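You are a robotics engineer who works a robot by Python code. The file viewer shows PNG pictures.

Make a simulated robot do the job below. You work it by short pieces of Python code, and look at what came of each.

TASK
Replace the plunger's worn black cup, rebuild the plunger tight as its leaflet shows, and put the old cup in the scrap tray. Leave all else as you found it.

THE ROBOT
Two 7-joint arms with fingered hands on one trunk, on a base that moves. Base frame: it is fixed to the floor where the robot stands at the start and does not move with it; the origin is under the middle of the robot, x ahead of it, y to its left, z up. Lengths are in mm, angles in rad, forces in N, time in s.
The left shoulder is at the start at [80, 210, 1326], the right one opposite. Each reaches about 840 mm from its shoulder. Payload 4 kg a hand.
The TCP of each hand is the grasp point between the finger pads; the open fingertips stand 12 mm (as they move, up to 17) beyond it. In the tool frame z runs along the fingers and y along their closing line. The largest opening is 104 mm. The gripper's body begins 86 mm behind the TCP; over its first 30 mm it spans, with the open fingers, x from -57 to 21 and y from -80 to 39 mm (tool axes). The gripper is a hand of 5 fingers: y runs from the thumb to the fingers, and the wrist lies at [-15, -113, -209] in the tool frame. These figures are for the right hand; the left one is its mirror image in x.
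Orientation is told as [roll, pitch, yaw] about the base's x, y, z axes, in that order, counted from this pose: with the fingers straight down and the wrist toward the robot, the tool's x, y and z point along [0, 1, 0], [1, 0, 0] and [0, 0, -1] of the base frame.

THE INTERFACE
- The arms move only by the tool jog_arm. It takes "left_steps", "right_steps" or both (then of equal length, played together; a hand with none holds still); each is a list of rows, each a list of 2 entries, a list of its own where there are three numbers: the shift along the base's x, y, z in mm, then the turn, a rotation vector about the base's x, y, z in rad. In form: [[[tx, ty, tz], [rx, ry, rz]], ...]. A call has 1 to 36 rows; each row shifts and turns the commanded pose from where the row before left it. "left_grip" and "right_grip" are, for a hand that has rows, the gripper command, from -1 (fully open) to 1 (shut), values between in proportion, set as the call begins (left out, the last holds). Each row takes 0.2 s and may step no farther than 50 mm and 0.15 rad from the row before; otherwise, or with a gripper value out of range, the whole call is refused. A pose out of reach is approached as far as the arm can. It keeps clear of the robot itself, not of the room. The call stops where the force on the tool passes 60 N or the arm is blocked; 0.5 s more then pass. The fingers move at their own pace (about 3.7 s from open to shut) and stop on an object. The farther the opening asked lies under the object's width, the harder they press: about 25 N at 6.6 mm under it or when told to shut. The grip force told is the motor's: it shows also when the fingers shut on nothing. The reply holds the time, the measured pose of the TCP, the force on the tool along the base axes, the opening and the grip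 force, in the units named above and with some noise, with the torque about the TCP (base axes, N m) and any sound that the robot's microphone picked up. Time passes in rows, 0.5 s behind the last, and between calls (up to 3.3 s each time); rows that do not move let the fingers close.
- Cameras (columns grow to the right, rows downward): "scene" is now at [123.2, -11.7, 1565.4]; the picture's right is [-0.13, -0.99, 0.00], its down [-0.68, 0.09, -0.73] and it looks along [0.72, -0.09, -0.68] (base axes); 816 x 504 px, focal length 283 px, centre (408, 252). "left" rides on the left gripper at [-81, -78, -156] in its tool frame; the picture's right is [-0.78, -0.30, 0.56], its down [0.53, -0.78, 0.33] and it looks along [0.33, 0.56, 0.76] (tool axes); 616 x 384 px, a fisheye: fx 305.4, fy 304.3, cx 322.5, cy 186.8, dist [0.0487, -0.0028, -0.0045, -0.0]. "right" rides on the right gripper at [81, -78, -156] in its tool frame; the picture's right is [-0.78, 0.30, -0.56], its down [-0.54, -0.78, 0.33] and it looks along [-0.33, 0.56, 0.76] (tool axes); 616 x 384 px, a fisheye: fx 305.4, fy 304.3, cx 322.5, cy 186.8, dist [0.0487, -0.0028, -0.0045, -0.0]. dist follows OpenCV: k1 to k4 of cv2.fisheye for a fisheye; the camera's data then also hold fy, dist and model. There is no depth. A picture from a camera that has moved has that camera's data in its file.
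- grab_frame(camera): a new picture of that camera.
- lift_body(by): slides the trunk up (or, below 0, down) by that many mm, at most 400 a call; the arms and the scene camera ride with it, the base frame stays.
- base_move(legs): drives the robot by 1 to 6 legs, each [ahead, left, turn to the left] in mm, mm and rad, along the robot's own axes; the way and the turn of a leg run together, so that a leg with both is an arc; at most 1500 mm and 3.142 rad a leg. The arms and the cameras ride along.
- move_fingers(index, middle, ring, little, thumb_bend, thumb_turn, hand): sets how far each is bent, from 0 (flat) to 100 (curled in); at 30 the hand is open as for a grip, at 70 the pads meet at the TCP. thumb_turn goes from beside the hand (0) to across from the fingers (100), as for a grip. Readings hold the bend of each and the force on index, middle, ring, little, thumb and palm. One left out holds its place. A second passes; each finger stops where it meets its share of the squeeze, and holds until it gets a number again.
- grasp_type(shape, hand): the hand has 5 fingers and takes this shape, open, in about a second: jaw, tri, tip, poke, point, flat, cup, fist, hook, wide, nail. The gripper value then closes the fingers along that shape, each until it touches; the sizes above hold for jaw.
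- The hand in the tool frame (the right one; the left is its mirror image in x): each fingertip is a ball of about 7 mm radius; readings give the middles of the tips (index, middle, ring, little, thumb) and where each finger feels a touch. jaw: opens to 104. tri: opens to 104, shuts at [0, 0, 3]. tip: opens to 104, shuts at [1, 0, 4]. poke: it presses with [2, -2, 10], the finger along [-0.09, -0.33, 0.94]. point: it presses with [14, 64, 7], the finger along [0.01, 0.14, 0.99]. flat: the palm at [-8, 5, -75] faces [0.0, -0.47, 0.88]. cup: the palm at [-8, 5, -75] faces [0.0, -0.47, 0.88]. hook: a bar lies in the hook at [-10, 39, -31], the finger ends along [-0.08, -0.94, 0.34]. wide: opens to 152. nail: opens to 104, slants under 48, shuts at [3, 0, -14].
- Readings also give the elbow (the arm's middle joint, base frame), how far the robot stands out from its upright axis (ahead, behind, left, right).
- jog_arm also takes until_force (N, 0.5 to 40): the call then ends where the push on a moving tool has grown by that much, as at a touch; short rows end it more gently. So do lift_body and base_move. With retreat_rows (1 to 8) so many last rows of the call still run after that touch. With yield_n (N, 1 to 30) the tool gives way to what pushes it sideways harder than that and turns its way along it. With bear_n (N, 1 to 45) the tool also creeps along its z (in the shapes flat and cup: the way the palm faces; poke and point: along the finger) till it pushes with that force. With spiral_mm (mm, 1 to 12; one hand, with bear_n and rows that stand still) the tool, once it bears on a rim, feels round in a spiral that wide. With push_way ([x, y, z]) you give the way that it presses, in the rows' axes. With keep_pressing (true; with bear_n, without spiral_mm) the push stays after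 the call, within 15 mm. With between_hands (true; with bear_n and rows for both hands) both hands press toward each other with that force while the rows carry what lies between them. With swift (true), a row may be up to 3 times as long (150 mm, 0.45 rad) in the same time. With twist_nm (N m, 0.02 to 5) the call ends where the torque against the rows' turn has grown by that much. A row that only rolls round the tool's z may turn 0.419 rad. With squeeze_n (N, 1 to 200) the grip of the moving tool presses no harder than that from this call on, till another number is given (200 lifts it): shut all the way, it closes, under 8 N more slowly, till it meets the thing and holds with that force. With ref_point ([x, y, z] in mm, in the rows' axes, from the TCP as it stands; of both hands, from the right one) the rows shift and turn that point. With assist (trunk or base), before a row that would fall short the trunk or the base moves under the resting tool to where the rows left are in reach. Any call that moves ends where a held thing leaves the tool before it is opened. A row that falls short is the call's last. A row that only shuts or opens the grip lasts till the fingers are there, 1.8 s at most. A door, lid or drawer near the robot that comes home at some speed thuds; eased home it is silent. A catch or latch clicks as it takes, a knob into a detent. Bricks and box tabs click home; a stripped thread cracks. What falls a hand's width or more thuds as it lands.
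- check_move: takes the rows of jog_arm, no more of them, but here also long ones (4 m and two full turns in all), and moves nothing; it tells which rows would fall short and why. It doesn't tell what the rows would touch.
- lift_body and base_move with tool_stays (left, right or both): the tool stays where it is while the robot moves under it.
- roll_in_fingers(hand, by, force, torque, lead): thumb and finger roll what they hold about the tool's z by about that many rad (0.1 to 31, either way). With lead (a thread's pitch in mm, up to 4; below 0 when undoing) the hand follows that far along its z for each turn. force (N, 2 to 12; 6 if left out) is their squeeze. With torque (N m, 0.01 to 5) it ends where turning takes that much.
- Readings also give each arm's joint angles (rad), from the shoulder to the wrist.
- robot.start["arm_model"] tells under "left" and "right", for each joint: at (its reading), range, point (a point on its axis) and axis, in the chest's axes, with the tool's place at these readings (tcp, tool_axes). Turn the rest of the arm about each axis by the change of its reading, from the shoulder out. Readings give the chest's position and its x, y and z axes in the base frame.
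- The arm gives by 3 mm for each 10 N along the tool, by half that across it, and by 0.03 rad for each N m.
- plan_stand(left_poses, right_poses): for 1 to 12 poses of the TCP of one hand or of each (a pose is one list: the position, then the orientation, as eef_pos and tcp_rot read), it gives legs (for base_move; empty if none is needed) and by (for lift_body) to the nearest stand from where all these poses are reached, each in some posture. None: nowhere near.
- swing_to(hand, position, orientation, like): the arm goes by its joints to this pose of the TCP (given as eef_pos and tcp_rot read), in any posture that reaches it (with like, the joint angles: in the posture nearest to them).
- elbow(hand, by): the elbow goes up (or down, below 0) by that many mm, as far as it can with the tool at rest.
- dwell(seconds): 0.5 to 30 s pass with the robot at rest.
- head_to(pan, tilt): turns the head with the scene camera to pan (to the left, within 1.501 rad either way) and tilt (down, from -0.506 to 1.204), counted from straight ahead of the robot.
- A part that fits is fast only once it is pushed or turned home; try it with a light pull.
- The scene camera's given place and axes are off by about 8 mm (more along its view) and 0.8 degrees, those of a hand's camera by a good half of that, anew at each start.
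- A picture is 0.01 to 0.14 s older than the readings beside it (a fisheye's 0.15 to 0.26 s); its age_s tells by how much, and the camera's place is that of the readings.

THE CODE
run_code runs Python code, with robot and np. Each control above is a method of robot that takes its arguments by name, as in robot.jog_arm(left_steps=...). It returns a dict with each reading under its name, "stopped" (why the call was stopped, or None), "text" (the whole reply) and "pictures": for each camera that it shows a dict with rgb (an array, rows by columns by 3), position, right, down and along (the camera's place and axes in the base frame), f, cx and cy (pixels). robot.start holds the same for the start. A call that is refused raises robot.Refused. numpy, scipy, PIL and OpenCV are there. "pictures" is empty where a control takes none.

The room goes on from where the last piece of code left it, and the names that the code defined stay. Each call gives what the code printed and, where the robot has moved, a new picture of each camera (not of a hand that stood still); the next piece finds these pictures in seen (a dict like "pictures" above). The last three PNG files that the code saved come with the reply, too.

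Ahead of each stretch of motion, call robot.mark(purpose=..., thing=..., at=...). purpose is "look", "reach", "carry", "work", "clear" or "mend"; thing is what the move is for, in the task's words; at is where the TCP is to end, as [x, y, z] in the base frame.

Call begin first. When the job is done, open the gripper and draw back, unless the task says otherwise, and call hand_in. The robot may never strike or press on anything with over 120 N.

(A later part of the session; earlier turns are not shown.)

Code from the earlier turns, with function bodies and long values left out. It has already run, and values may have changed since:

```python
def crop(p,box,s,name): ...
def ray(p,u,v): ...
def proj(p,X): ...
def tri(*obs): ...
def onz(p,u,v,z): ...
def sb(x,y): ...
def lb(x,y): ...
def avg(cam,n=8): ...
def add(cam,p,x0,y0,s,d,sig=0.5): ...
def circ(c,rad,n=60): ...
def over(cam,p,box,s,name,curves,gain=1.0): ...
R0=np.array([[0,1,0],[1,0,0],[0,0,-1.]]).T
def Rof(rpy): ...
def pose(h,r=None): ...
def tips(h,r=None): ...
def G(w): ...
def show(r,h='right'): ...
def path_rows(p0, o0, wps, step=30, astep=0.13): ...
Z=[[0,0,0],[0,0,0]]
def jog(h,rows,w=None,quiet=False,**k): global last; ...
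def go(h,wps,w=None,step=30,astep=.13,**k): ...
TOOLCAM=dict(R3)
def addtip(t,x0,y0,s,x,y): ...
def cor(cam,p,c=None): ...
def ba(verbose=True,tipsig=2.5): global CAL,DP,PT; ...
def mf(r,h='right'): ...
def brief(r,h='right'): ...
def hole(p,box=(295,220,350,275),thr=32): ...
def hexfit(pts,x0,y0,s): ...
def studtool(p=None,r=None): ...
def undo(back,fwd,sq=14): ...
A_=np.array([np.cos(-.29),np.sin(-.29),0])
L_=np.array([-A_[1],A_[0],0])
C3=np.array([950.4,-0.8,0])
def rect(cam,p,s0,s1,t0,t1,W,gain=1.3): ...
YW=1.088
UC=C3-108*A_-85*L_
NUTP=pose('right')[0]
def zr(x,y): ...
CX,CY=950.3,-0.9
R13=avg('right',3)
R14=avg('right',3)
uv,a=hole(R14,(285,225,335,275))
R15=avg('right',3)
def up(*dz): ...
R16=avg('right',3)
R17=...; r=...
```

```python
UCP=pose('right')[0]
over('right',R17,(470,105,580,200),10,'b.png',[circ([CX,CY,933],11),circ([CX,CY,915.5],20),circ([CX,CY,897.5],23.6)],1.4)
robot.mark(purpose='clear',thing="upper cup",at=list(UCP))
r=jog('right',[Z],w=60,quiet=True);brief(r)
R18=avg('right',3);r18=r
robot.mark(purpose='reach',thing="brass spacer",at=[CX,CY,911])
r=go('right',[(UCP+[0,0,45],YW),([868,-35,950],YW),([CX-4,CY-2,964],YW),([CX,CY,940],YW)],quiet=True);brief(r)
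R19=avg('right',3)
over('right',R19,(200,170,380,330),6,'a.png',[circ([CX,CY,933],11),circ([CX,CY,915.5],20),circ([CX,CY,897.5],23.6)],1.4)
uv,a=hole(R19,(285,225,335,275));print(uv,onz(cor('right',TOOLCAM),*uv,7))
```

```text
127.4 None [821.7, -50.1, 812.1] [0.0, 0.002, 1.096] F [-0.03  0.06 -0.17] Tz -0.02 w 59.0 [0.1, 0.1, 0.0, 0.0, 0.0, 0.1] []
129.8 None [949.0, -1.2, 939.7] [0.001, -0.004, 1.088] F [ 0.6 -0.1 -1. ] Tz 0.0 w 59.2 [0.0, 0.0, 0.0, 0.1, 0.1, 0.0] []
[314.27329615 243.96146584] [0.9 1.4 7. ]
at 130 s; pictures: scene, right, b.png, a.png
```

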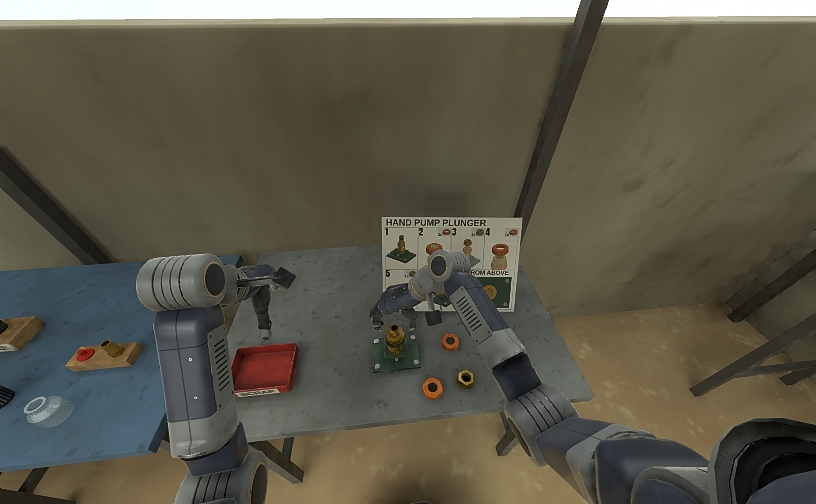

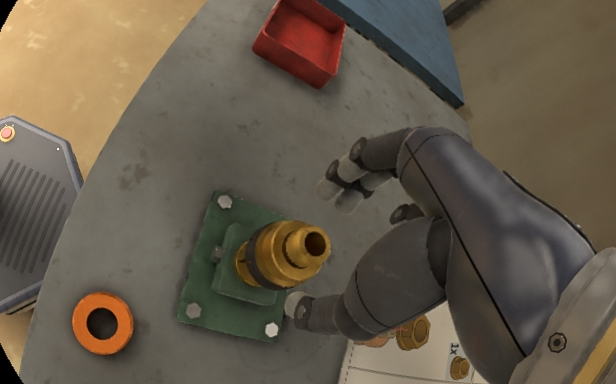

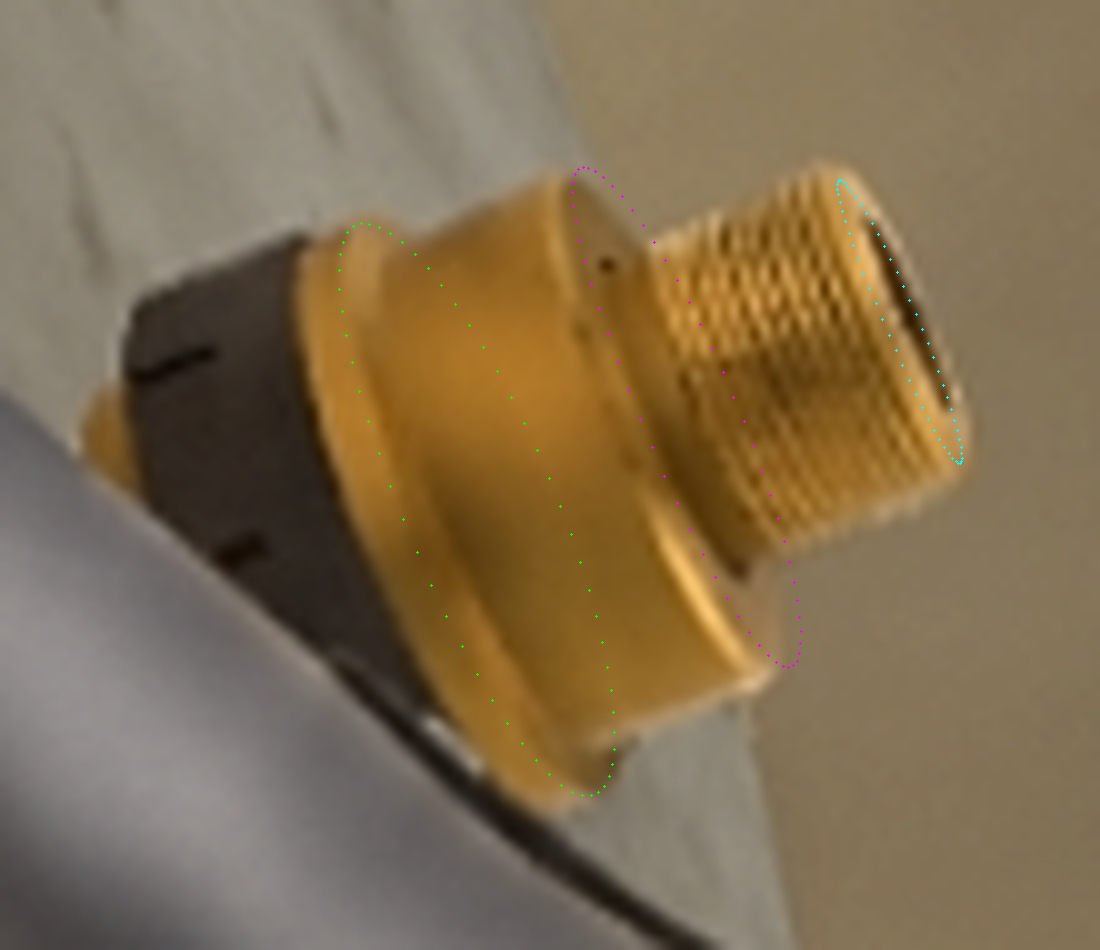

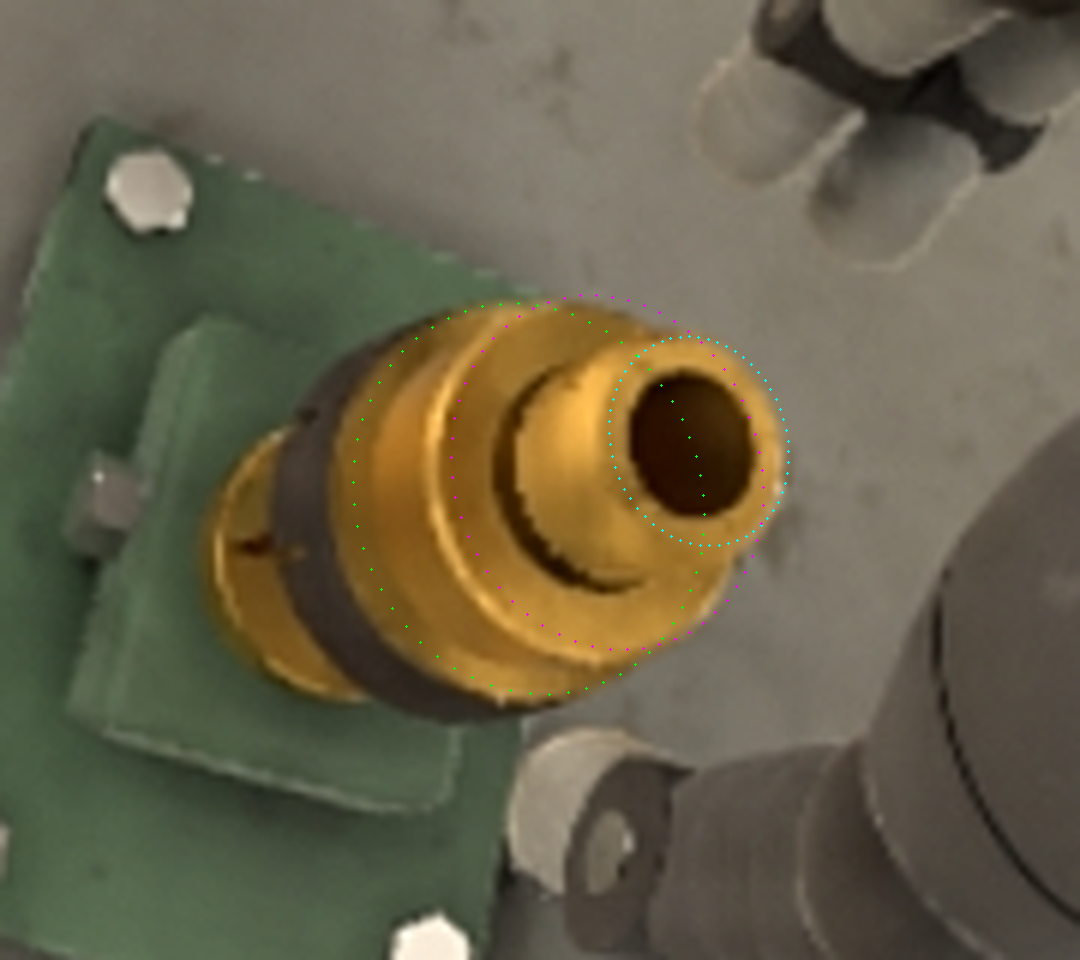

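```python
r=jog('right',[[[.3,.5,-9],[0,0,0]],[[.2,.4,-13],[0,0,0]],[[0,0,-7.5],[0,0,0]]],w=51,quiet=True);brief(r)
r=jog('right',[Z,Z,Z],w=0,squeeze_n=12,quiet=True);brief(r);print(r['right_fingertips'],r.get('right_touch'))
R20=avg('right',3);r20=r
over('right',R20,(240,160,400,320),7,'a.png',[],1.4)
SP=C3-112*A_+15*L_
if 28<r['right_grip_width']<42:
    robot.mark(purpose='carry',thing="brass spacer",at=[SP[0],SP[1],817])
    r=jog('right',up(2,3,*[5]*9),until_force=6,quiet=True);brief(r)
    R21=avg('right',3);r21=r
    over('right',R21,(220,160,400,320),6,'b.png',[],1.4)
```

```text
130.9 None [950.1, -1.2, 910.6] [0.0, -0.006, 1.089] F [ 0.2 -0.4  0.2] Tz -0.01 w 50.8 [0.0, 0.0, 0.0, 0.1, 0.0, 0.1] []
133.1 None [950.1, -1.0, 910.6] [0.0, -0.005, 1.086] F [0.06 0.53 0.07] Tz 0.0 w 33.9 [5.7, 5.7, 0.1, 0.1, 11.3, 0.0] []
[[9.1, 24.4, 4.0], [-9.3, 23.6, 3.5], [-25.5, -5.9, -65.3], [-37.4, -6.1, -69.7], [-0.3, -24.8, 3.1]] [[6.8, 19.8, 3.3], [-7.3, 18.5, 3.5], None, None, [-0.1, -19.8, 3.4]]
135.9 None [951.4, -1.8, 960.6] [-0.001, -0.008, 1.089] F [-0.2  0.1 -1.7] Tz 0.01 w 33.0 [5.4, 6.0, 0.1, 0.0, 11.9, 0.0] []
at 136 s; pictures: scene, right, a.png, b.png
```

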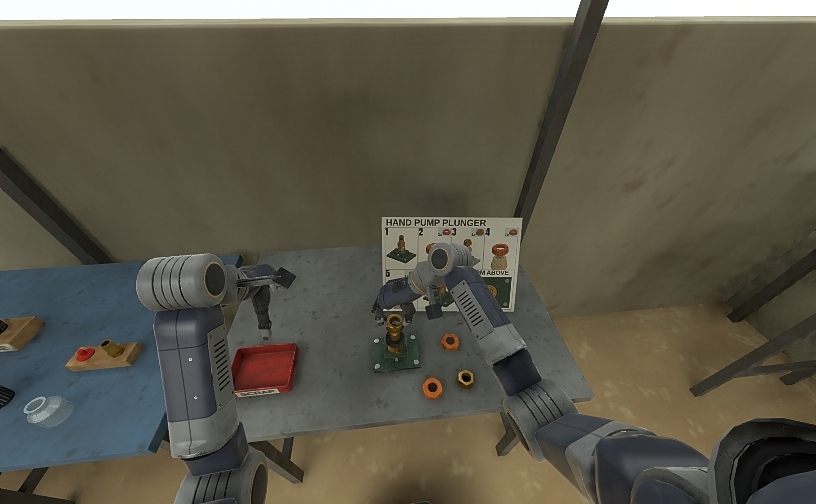

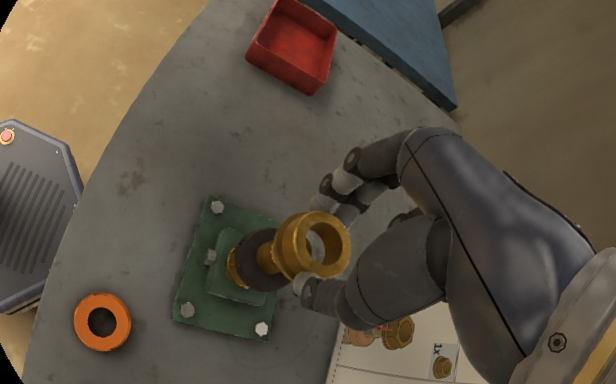

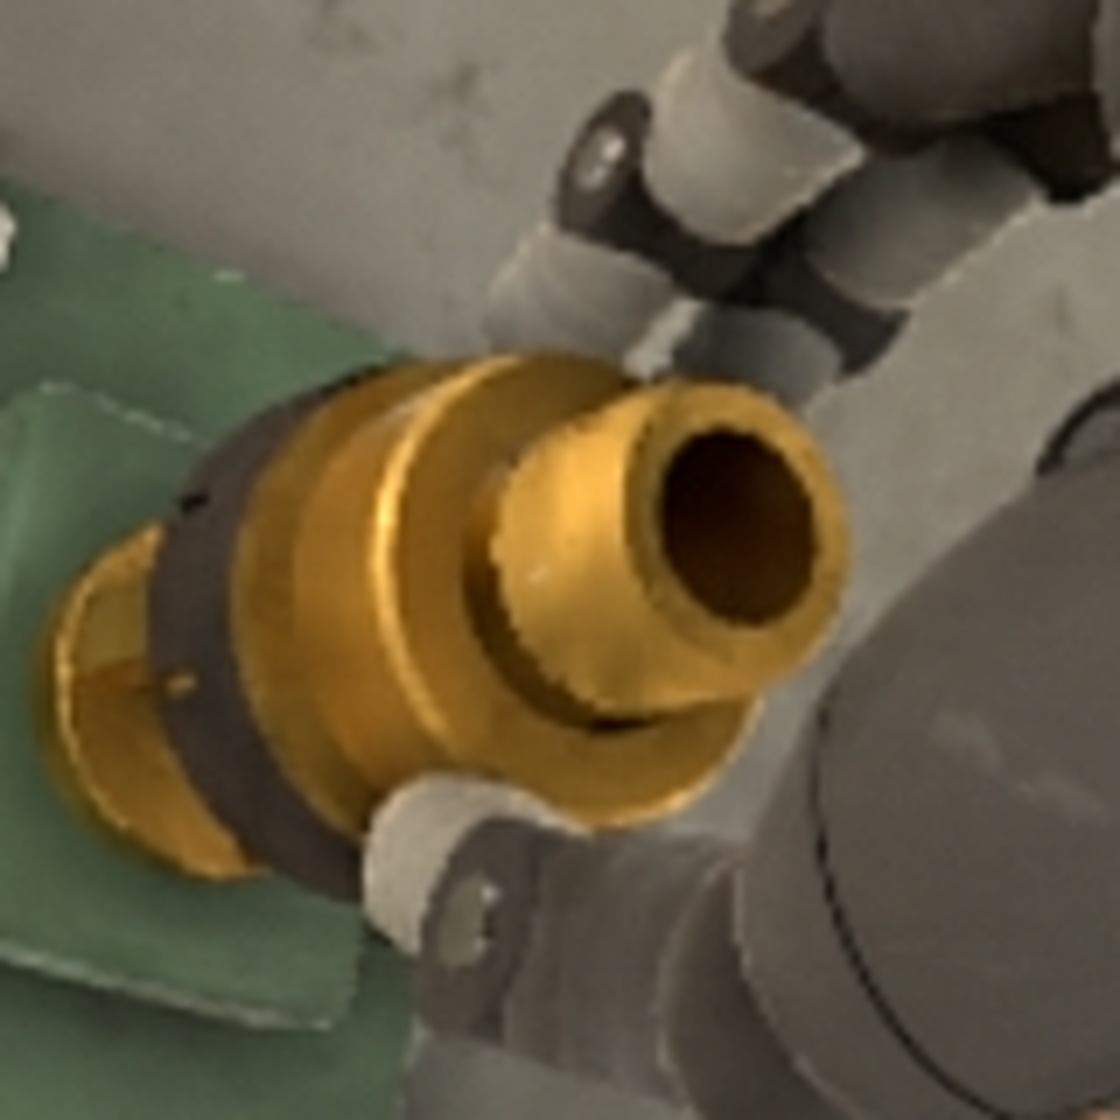

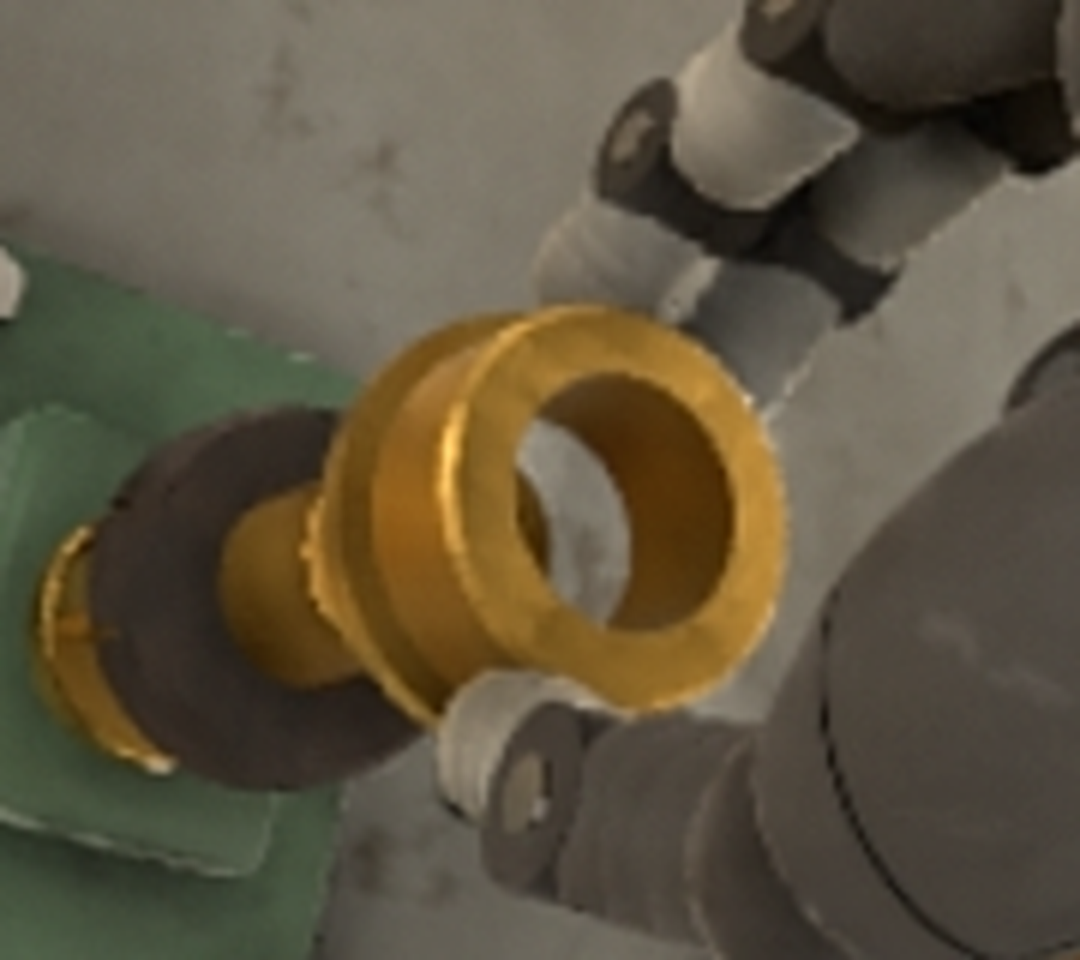

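```python
r=go('right',[([935,5,963],YW),([875,35,945],YW),([SP[0]+2,SP[1],870],YW),([SP[0],SP[1],826],YW)],quiet=True);brief(r)
r=jog('right',up(-2,-2,*[-1.2]*10),until_force=2.5,quiet=True);brief(r)
SPP=pose('right')[0]
R22=avg('right',3);S22=avg('scene',3);L22=avg('left',3)
over('right',R21,(230,0,350,105),8,'a.png',[],1.5)
over('scene',S22,(220,330,310,405),10,'b.png',[],1.5)
over('left',L22,(295,230,440,365),7,'c.png',[],1.5)
```

```text
138.0 None [845.8, 45.6, 827.3] [0.003, 0.005, 1.087] F [ 0.2 -0.2 -0.9] Tz 0.03 w 33.0 [5.4, 6.0, 0.1, 0.0, 11.9, 0.0] []
140.2 stopped in row 9 (right hand): the force on the tool changed by as much as was asked; the commanded pose now lies on the row's line, as far along as the tool got [846.4, 46.3, 817.4] [0.001, 0.003, 1.087] F [ 0.2 -1.   0.1] Tz 0.0 w 32.7 [5.9, 5.9, 0.0, 0.1, 11.6, 0.0] []
at 140 s; pictures: scene, right, a.png, b.png, c.png
```

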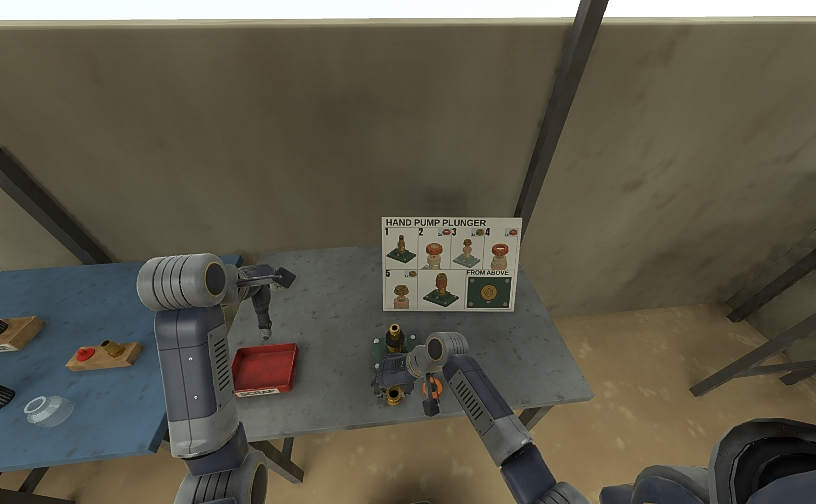

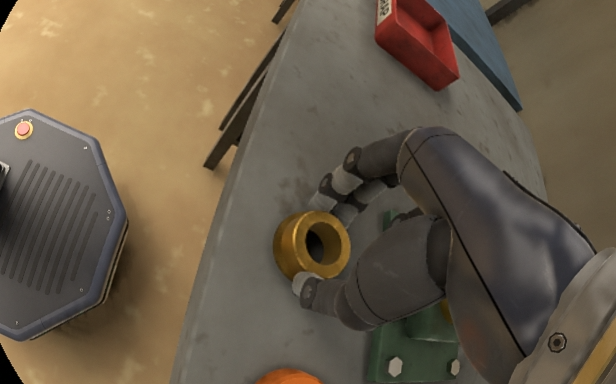

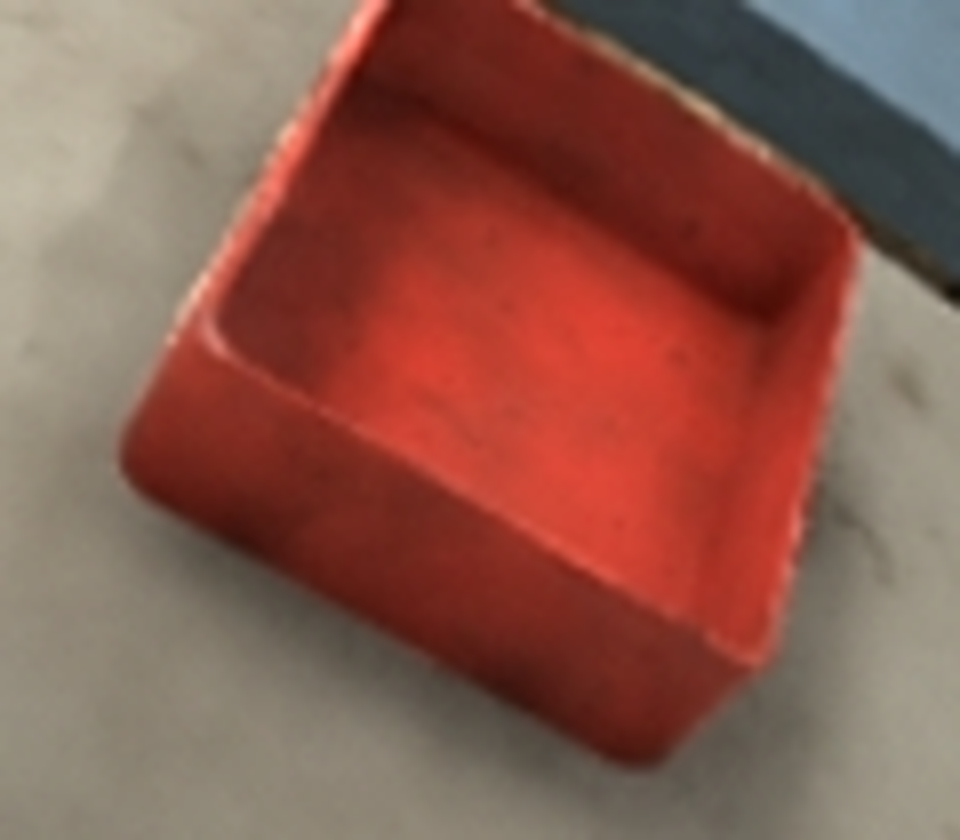

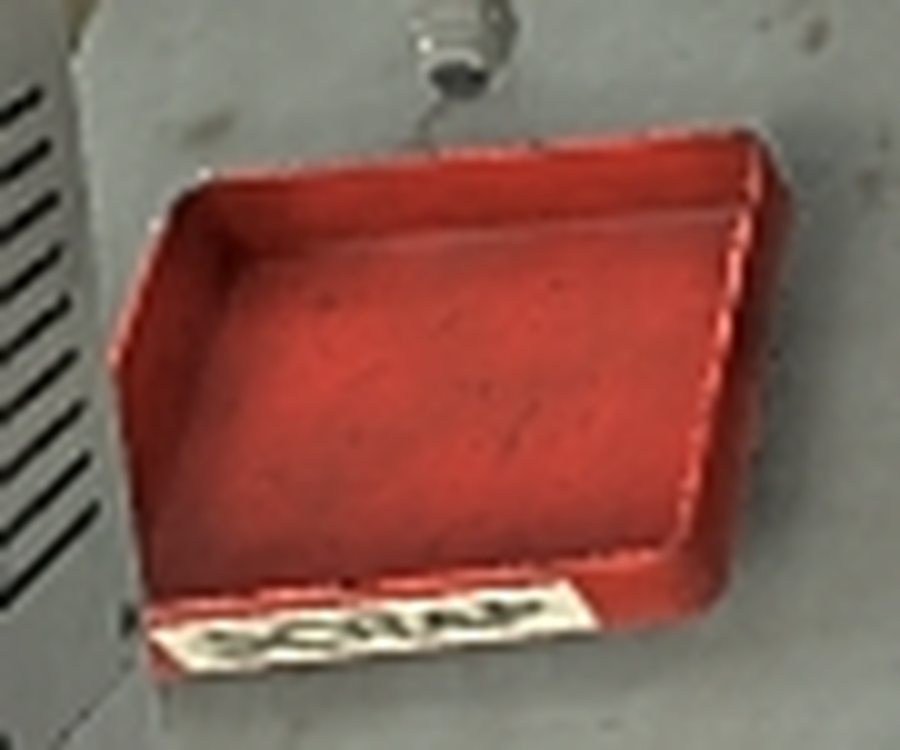

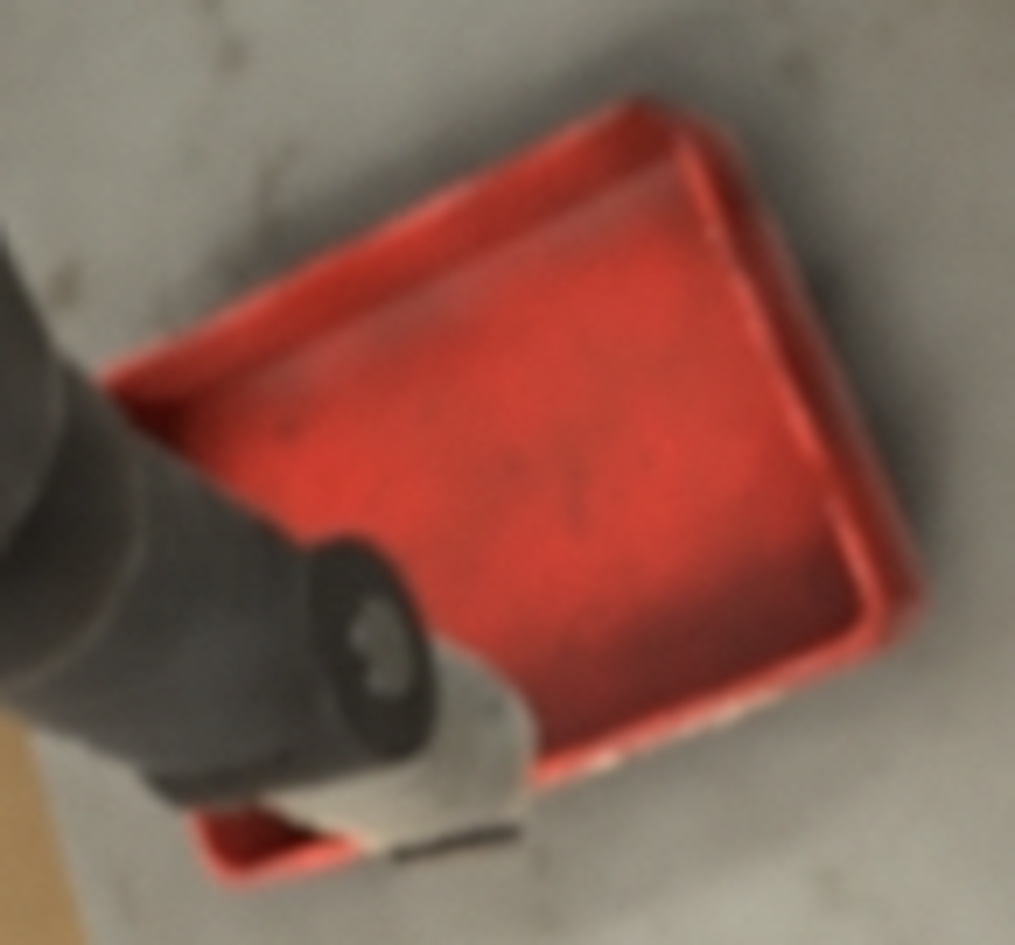

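```python
def oR(x,y): return (cor('right',R21),230+x/8-.5,y/8-.5)
def oS(x,y): return (cor('scene',S22),220+x/10-.5,330+y/10-.5)
def oL(x,y): return (cor('left',L22),295+x/7-.5,230+y/7-.5)
tBR=tri(oR(762,665),oS(757,130),oL(650,97));tFR=tri(oR(203,340),oS(678,552),oL(880,635));tBL=tri(oR(862,225),oS(190,185));print(tBR,tFR,tBL)
tFL=onz(*oL(222,885),tFR[0][2]);print(tFL)
TC=(tBR[0]+tFR[0]+tBL[0]+tFL)/4;print(TC)
p,o=pose('left')
for yl in(-1.0,-0.7):
    rows=[[list(np.array([CX,CY,960])-p),[0,0,yl-o[2]]],[[0,0,-70],[0,0,0]],[[0,0,70],[0,0,0]],[[TC[0]-CX,TC[1]-CY,-70],[0,0,-.29-yl]],[[0,0,-76],[0,0,0]]]
    print(robot.check_move(left_steps=rows)['text'])
p,o=pose('right')
print(robot.check_move(right_steps=[[list(np.array([CX,CY,960])-p),[0,0,0]],[[TC[0]-CX,TC[1]-CY,-70],[0,0,-.5]],[[0,0,-76],[0,0,0]]])['text'])
```

```text
(array([1069.8,  251.9,  840.4]), [1.7, 0.6, 2.2]) (array([959. , 284.9, 840.3]), [3.1, 0.5, 3.5]) (array([1114.8,  396.4,  842.5]), [0.9, 0.9])
[1000.8  432.9  840.3]
[1036.1    341.525  840.875]
every row is in reach
left fingertips at the last pose, as now bent (base frame): [[1089.0, 319.0, 811.0], [1095.0, 335.0, 810.0], [1100.0, 351.0, 814.0], [1102.0, 366.0, 833.0], [978.0, 359.0, 812.0]]
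every row is in reach
left fingertips at the last pose, as now bent (base frame): [[1089.0, 319.0, 811.0], [1095.0, 335.0, 810.0], [1100.0, 351.0, 814.0], [1102.0, 366.0, 833.0], [978.0, 359.0, 812.0]]
right hand would fall short: row 2, 3 (row 2: the arm would meet the other arm; short by 62.0 mm and 0.087 rad; the last pose is in reach with the trunk moved by -350.0 mm; with assist the robot looks for a place from which the rows are in reach)
right fingertips at the last pose, as now bent (base frame): [[1051.0, 362.0, 809.0], [1060.0, 348.0, 809.0], [1047.0, 318.0, 879.0], [1052.0, 307.0, 883.0], [1015.0, 327.0, 810.0]]
at 140 s; pictures: scene
```

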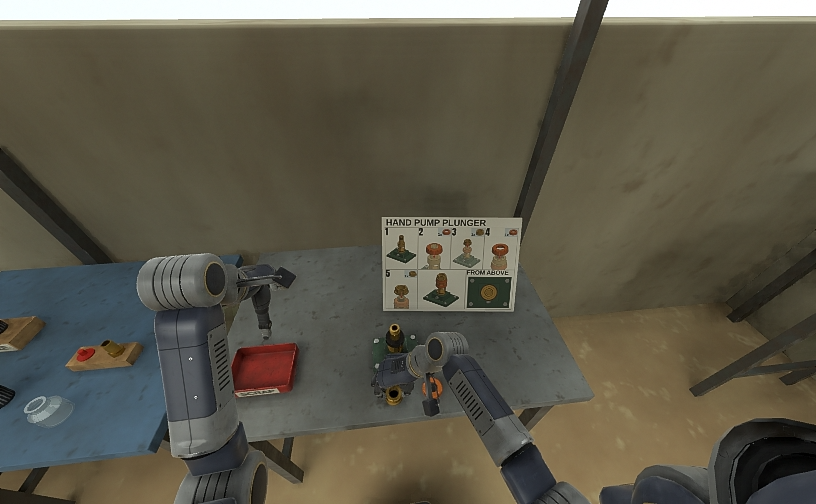

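```python
NC=PT['cup'].copy()
robot.mark(purpose='clear',thing="brass spacer",at=list(SPP))
r=jog('right',[Z],w=52,quiet=True);brief(r)
R23=avg('right',3);r23=r
YL=-1.05
def rowsfor(h,wps,**k):
    p,o=pose(h);return path_rows(p,o,[(a,[0,0,b]) for a,b in wps],**k)
rr=rowsfor('right',[(SPP+[0,0,45],YW),([832,0,895],YW),([860,-115,890],YW),([NC[0]-2,NC[1],868],YW),([NC[0],NC[1],842],YW)])
ll=rowsfor('left',[([CX+8,CY+35,1010],YL+.1),([CX,CY,975],YL),([CX,CY,945],YL)])
ll=[Z]*4+ll;n=max(len(rr),len(ll));rr+=[Z]*(n-len(rr));ll+=[Z]*(n-len(ll));print(n)
print(robot.check_move(left_steps=ll+up(-55),right_steps=rr+up(-30))['text'])
```

```text
141.8 None [846.4, 46.4, 817.5] [0.001, 0.005, 1.087] F [-0.03 -0.12 -0.08] Tz 0.0 w 50.8 [0.0, 0.1, 0.0, 0.2, 0.0, 0.1] []
16
every row is in reach
left fingertips at the last pose, as now bent (base frame): [[973.0, -54.0, 887.0], [988.0, -46.0, 886.0], [1003.0, -39.0, 890.0], [1015.0, -29.0, 909.0], [920.0, 51.0, 888.0]]
right fingertips at the last pose, as now bent (base frame): [[925.0, -126.0, 807.0], [941.0, -134.0, 807.0], [936.0, -178.0, 868.0], [946.0, -183.0, 874.0], [902.0, -189.0, 808.0]]
at 142 s; pictures: scene, right
```

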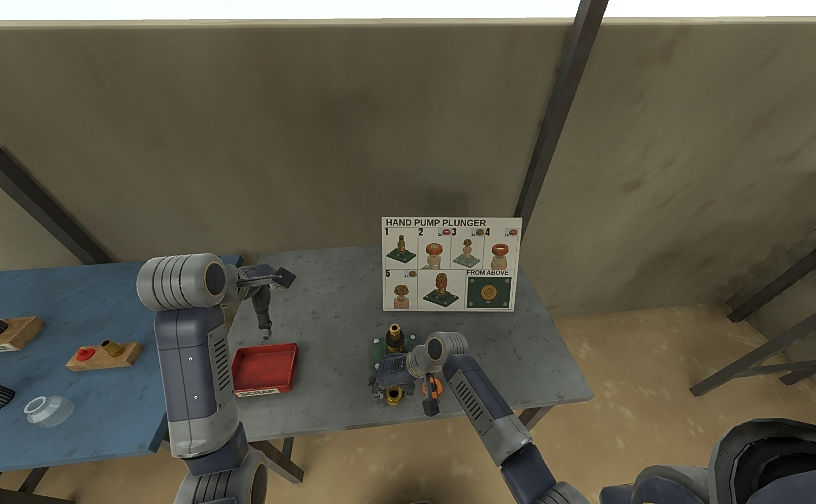

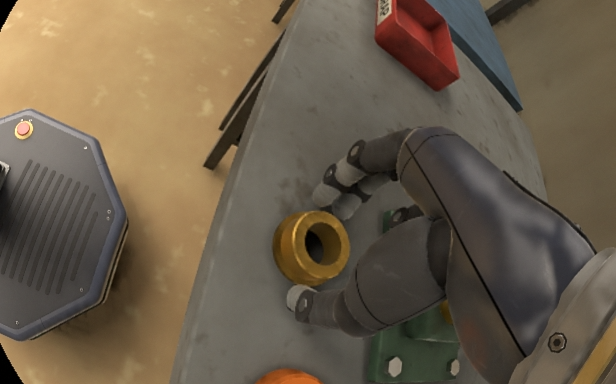

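```python
robot.mark(purpose='reach',thing="worn black cup",at=[CX,CY,890])
last=robot.grasp_type(shape='tri',hand='left')
last=r=robot.jog_arm(left_steps=ll,right_steps=rr,left_grip=G(64),right_grip=G(64));brief(r);brief(r,'left')
R24=avg('right',3);L24=avg('left',3);r24=r
over('right',R24,(200,170,380,330),6,'a.png',[circ(NC+[0,0,1.7],12.5),circ(NC-[0,0,14],25.5)],1.4)
over('left',L24,(260,170,440,330),6,'b.png',[circ([CX,CY,933],11),circ([CX,CY,877.5],25.5)],1.4)
```

```text
146.9 None [917.9, -160.8, 841.6] [0.001, 0.003, 1.087] F [-0.9 -0.1 -1.1] Tz 0.02 w 63.0 [0.0, 0.0, 0.0, 0.0, 0.0, 0.0] []
146.9 None [950.3, -0.5, 944.9] [-0.001, 0.0, -1.054] F [ 0.4 -0.2  0. ] Tz -0.04 w 64.0 [0.0, 0.0, 0.0, 0.0, 0.0, 0.0] []
at 147 s; pictures: scene, right, left, a.png, b.png
```

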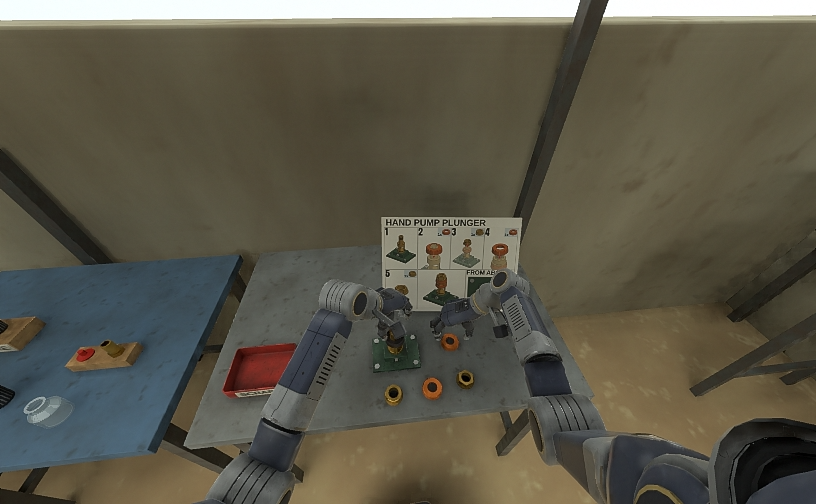

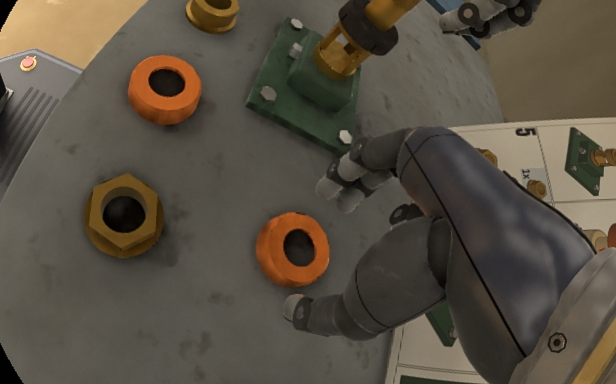

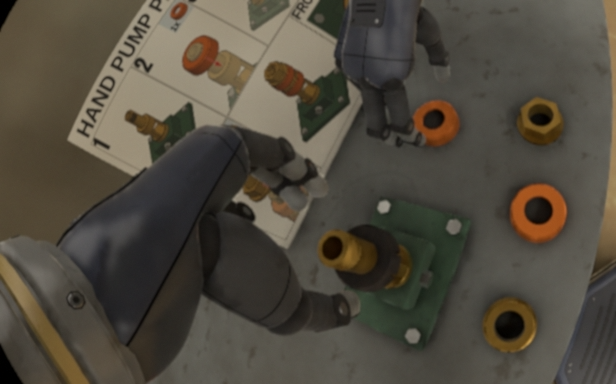

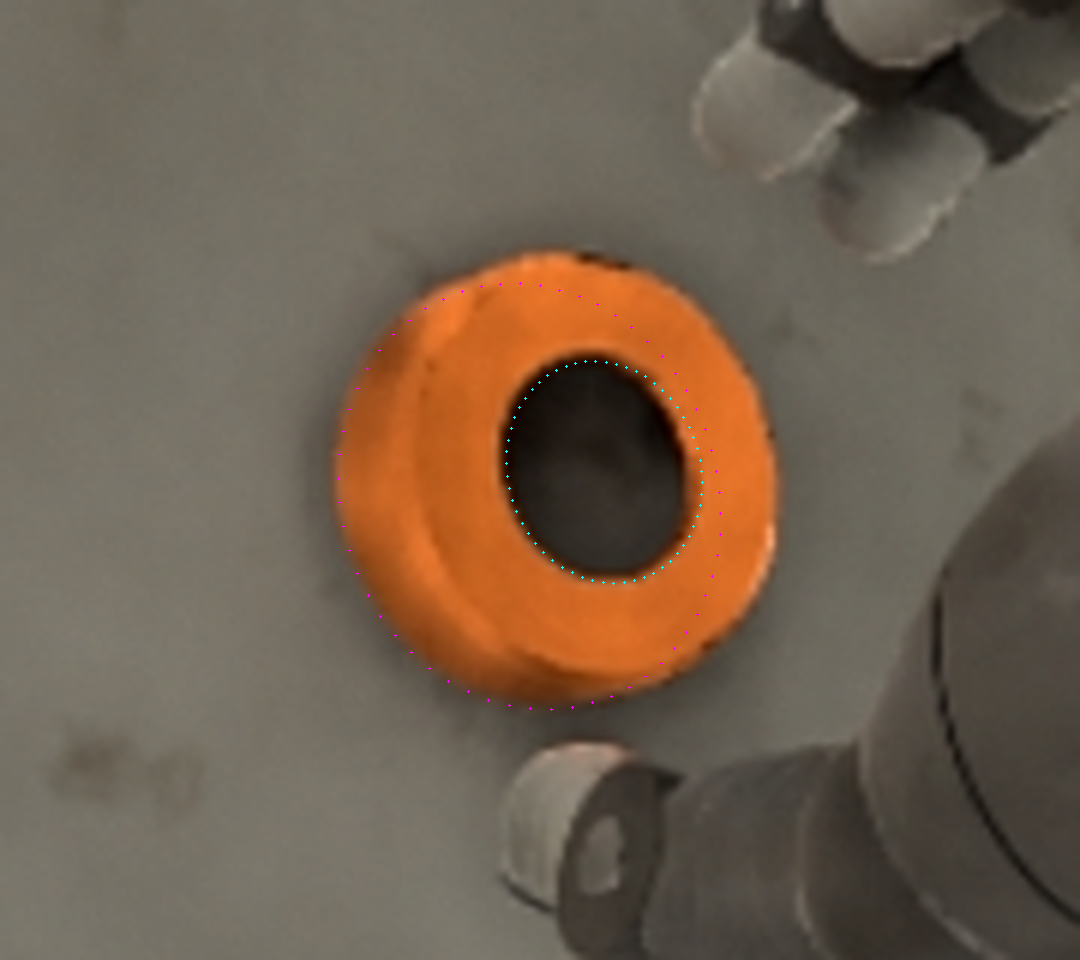

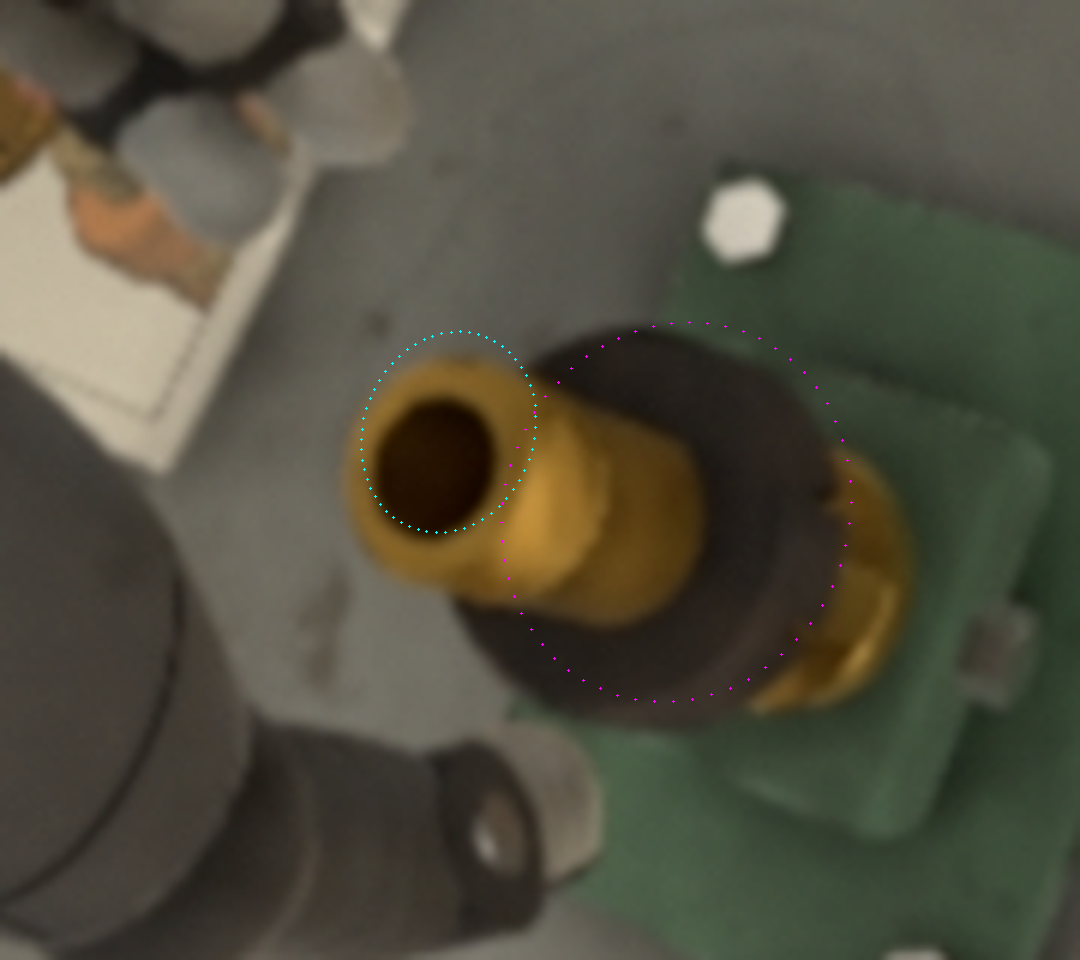

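```python
tp=tips('left')
for i in(0,1,4): print((proj(cor('left',L24),tp[i])+.5-[260,170])*6, proj(cor('right',R24),tp[i]))
add('left',L24,260,170,6,dict(top=(436,470),bBR=(744,220)),0.4)
add('right',R24,200,170,6,dict(cup=(597,465)),0.4)
def ball(c,r=7):
    g=np.random.default_rng(0).normal(size=(300,3));return c+r*g/np.linalg.norm(g,axis=1)[:,None]
over('right',R24,(330,0,530,90),6,'a.png',[ball(tp[0]),ball(tp[1]),circ([CX,CY,877.5],25.5)],1.4)
over('left',L24,(260,170,480,350),5,'b.png',[ball(tp[0]),ball(tp[1]),ball(tp[4])]+[circ(PT[b],6) for b in('bFR','bFL','bBR')],1.4)
```

```text
[356.53097162  81.24119814] [448.64993621  19.78794972]
[240.23847565 170.29083261] [456.34612836  21.42522248]
[527.75937661 786.22201984] [388.38948788 -60.69566676]
at 147 s; pictures: a.png, b.png
```

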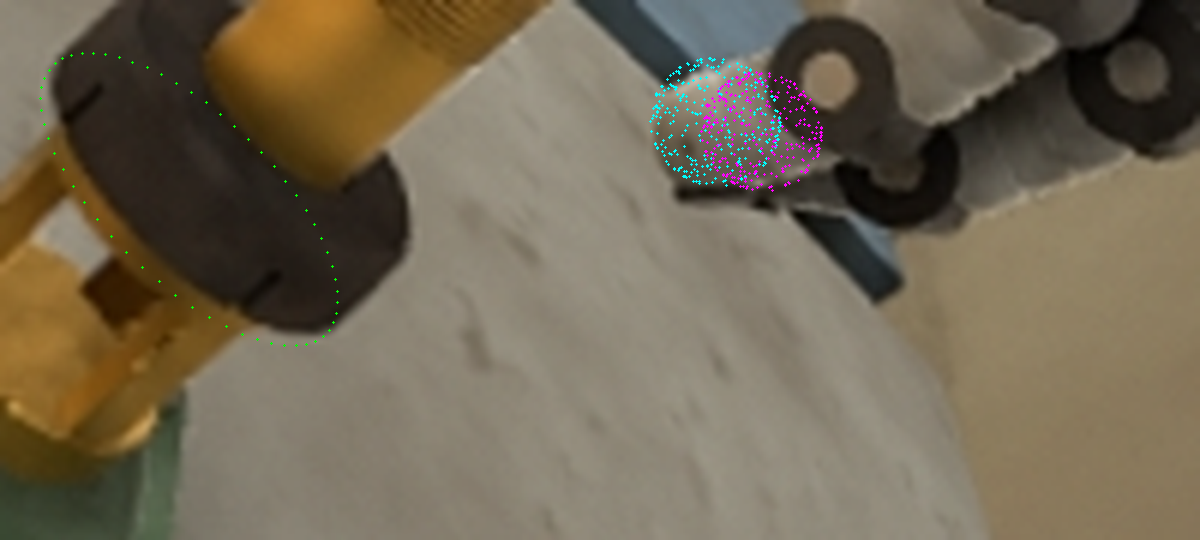

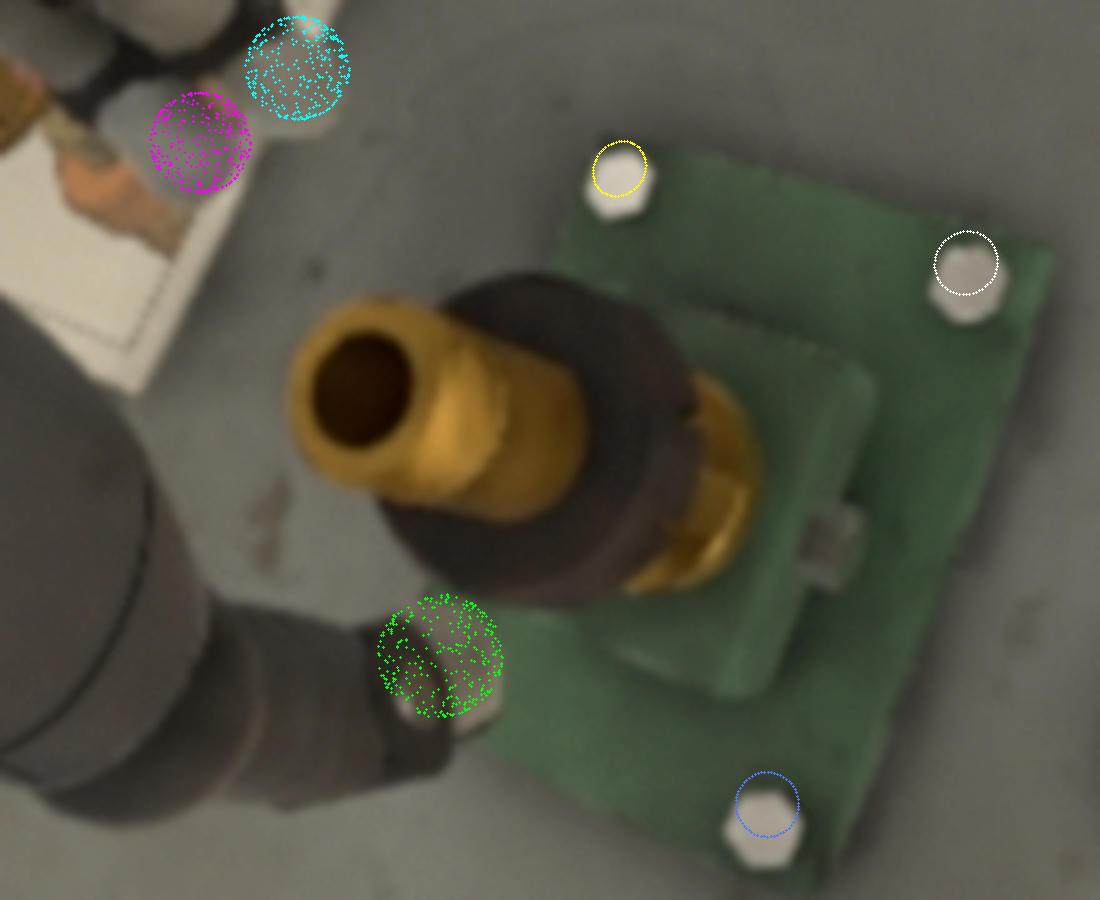

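```python
ba()
def tool2w(t,h='right'): return Rof(pose(h)[1]).as_matrix()@R0@np.array(t,float)
TCAM=cor('right',TOOLCAM)
ref=onz(TCAM,240+590/7-.5,160+596/7-.5,-4);print('held upper cup',ref)
t=onz(TCAM,200+599/6-.5,170+465/6-.5,25.8);print(t,tool2w(t))
d=tool2w(t-[0,-.5,0]);d[2]=812.4-841.8
rr=[[list(d*[.4,.4,.15]),[0,0,0]],[list(d*[.6,.6,.35]),[0,0,0]],[list(d*[0,0,.35]),[0,0,0]],[list(d*[0,0,.15]),[0,0,0]]]
ll=[[[0,.6,-10],[0,0,0]],[[0,.4,-19],[0,0,0]],[[0,0,-18],[0,0,0]],[[0,0,-8],[0,0,0]]]
last=r=robot.jog_arm(left_steps=ll,right_steps=rr);brief(r);brief(r,'left')
R25=avg('right',3)
over('right',R25,(240,160,400,320),7,'a.png',[],1.4)
if max(np.linalg.norm(mf(r)),np.linalg.norm(mf(r,'left')))<2.5:
    last=r=robot.jog_arm(left_steps=[Z]*3,right_steps=[Z]*3,left_grip=1,right_grip=1,squeeze_n=9);brief(r);brief(r,'left')
    for h in('right','left'): print(r[h+'_fingertips'],r.get(h+'_touch'))
    R26=avg('right',3);L26=avg('left',3)
    over('right',R26,(240,160,400,320),7,'b.png',[],1.4)
    over('left',L26,(245,160,405,320),7,'c.png',[],1.6)
```

```text
rms 0.52
scene [ 2.2  2.1 -0.6] [0.0029 0.0035 0.0024]
right [-1.3 -1.2  7.8] [-0.0055  0.0065 -0.004 ]
left [ 3.3 -1.   4.9] [-0.0007 -0.0035  0.007 ]
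bBL [1002.6   38.7  815.9] [0.6 0.6 1.5]
bBR [970.9 -63.1 815.9] [0.6 0.6 1.5]
bFL [929.8  61.2 815.9] [0.5 0.6 1.5]
bFR [898.3 -40.1 815.9] [0.5 0.5 1.5]
cup [ 917.9 -157.8  814.4] [0.6 0.6 1.5]
top [950.5  -0.7 933.4] [0.4 0.5 1.2]
hex [950.5  -0.9 935.3]
held upper cup [ 0.5 -0.9 -4. ]
[ 1.3  2.8 25.8] [  0.09275019   3.02682103 -25.80697099]
148.2 None [919.7, -154.7, 812.8] [-0.003, 0.0, 1.088] F [-0.2  0.8  1.6] Tz -0.01 w 63.2 [0.0, 1.8, 0.0, 0.0, 0.1, 0.1] []
148.2 None [950.1, -0.9, 889.9] [-0.001, 0.002, -1.054] F [-0.1  0.1 -0.5] Tz 0.01 w 64.0 [0.0, 0.1, 0.1, 0.0, 0.1, 0.0] []
150.3 None [919.6, -155.0, 812.3] [0.001, 0.0, 1.087] F [0.27 0.43 1.83] Tz -0.03 w 44.0 [5.6, 4.3, 0.0, 0.0, 8.3, 0.0] []
150.3 None [949.9, 1.1, 890.5] [-0.001, 0.002, -1.054] F [ 0.27 -0.66  0.03] Tz -0.02 w 44.4 [4.6, 4.7, 0.1, 0.1, 8.3, 0.1] []
[[8.5, 28.1, 3.0], [-8.9, 28.2, 3.8], [-24.9, -6.9, -62.9], [-36.0, -8.1, -68.2], [-0.3, -30.8, 3.6]] [[7.2, 23.9, 5.6], [-8.6, 24.4, 5.5], None, None, [0.1, -25.9, 2.2]]
[[-7.9, 28.9, 4.7], [10.0, 29.2, 4.2], [25.1, -7.3, -63.8], [36.7, -7.4, -69.4], [0.2, -29.3, 3.5]] [[-6.7, 24.4, 4.2], [8.0, 24.0, 3.7], None, None, [0.6, -25.2, 3.1]]
at 150 s; pictures: scene, right, left, a.png, b.png, c.png
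```

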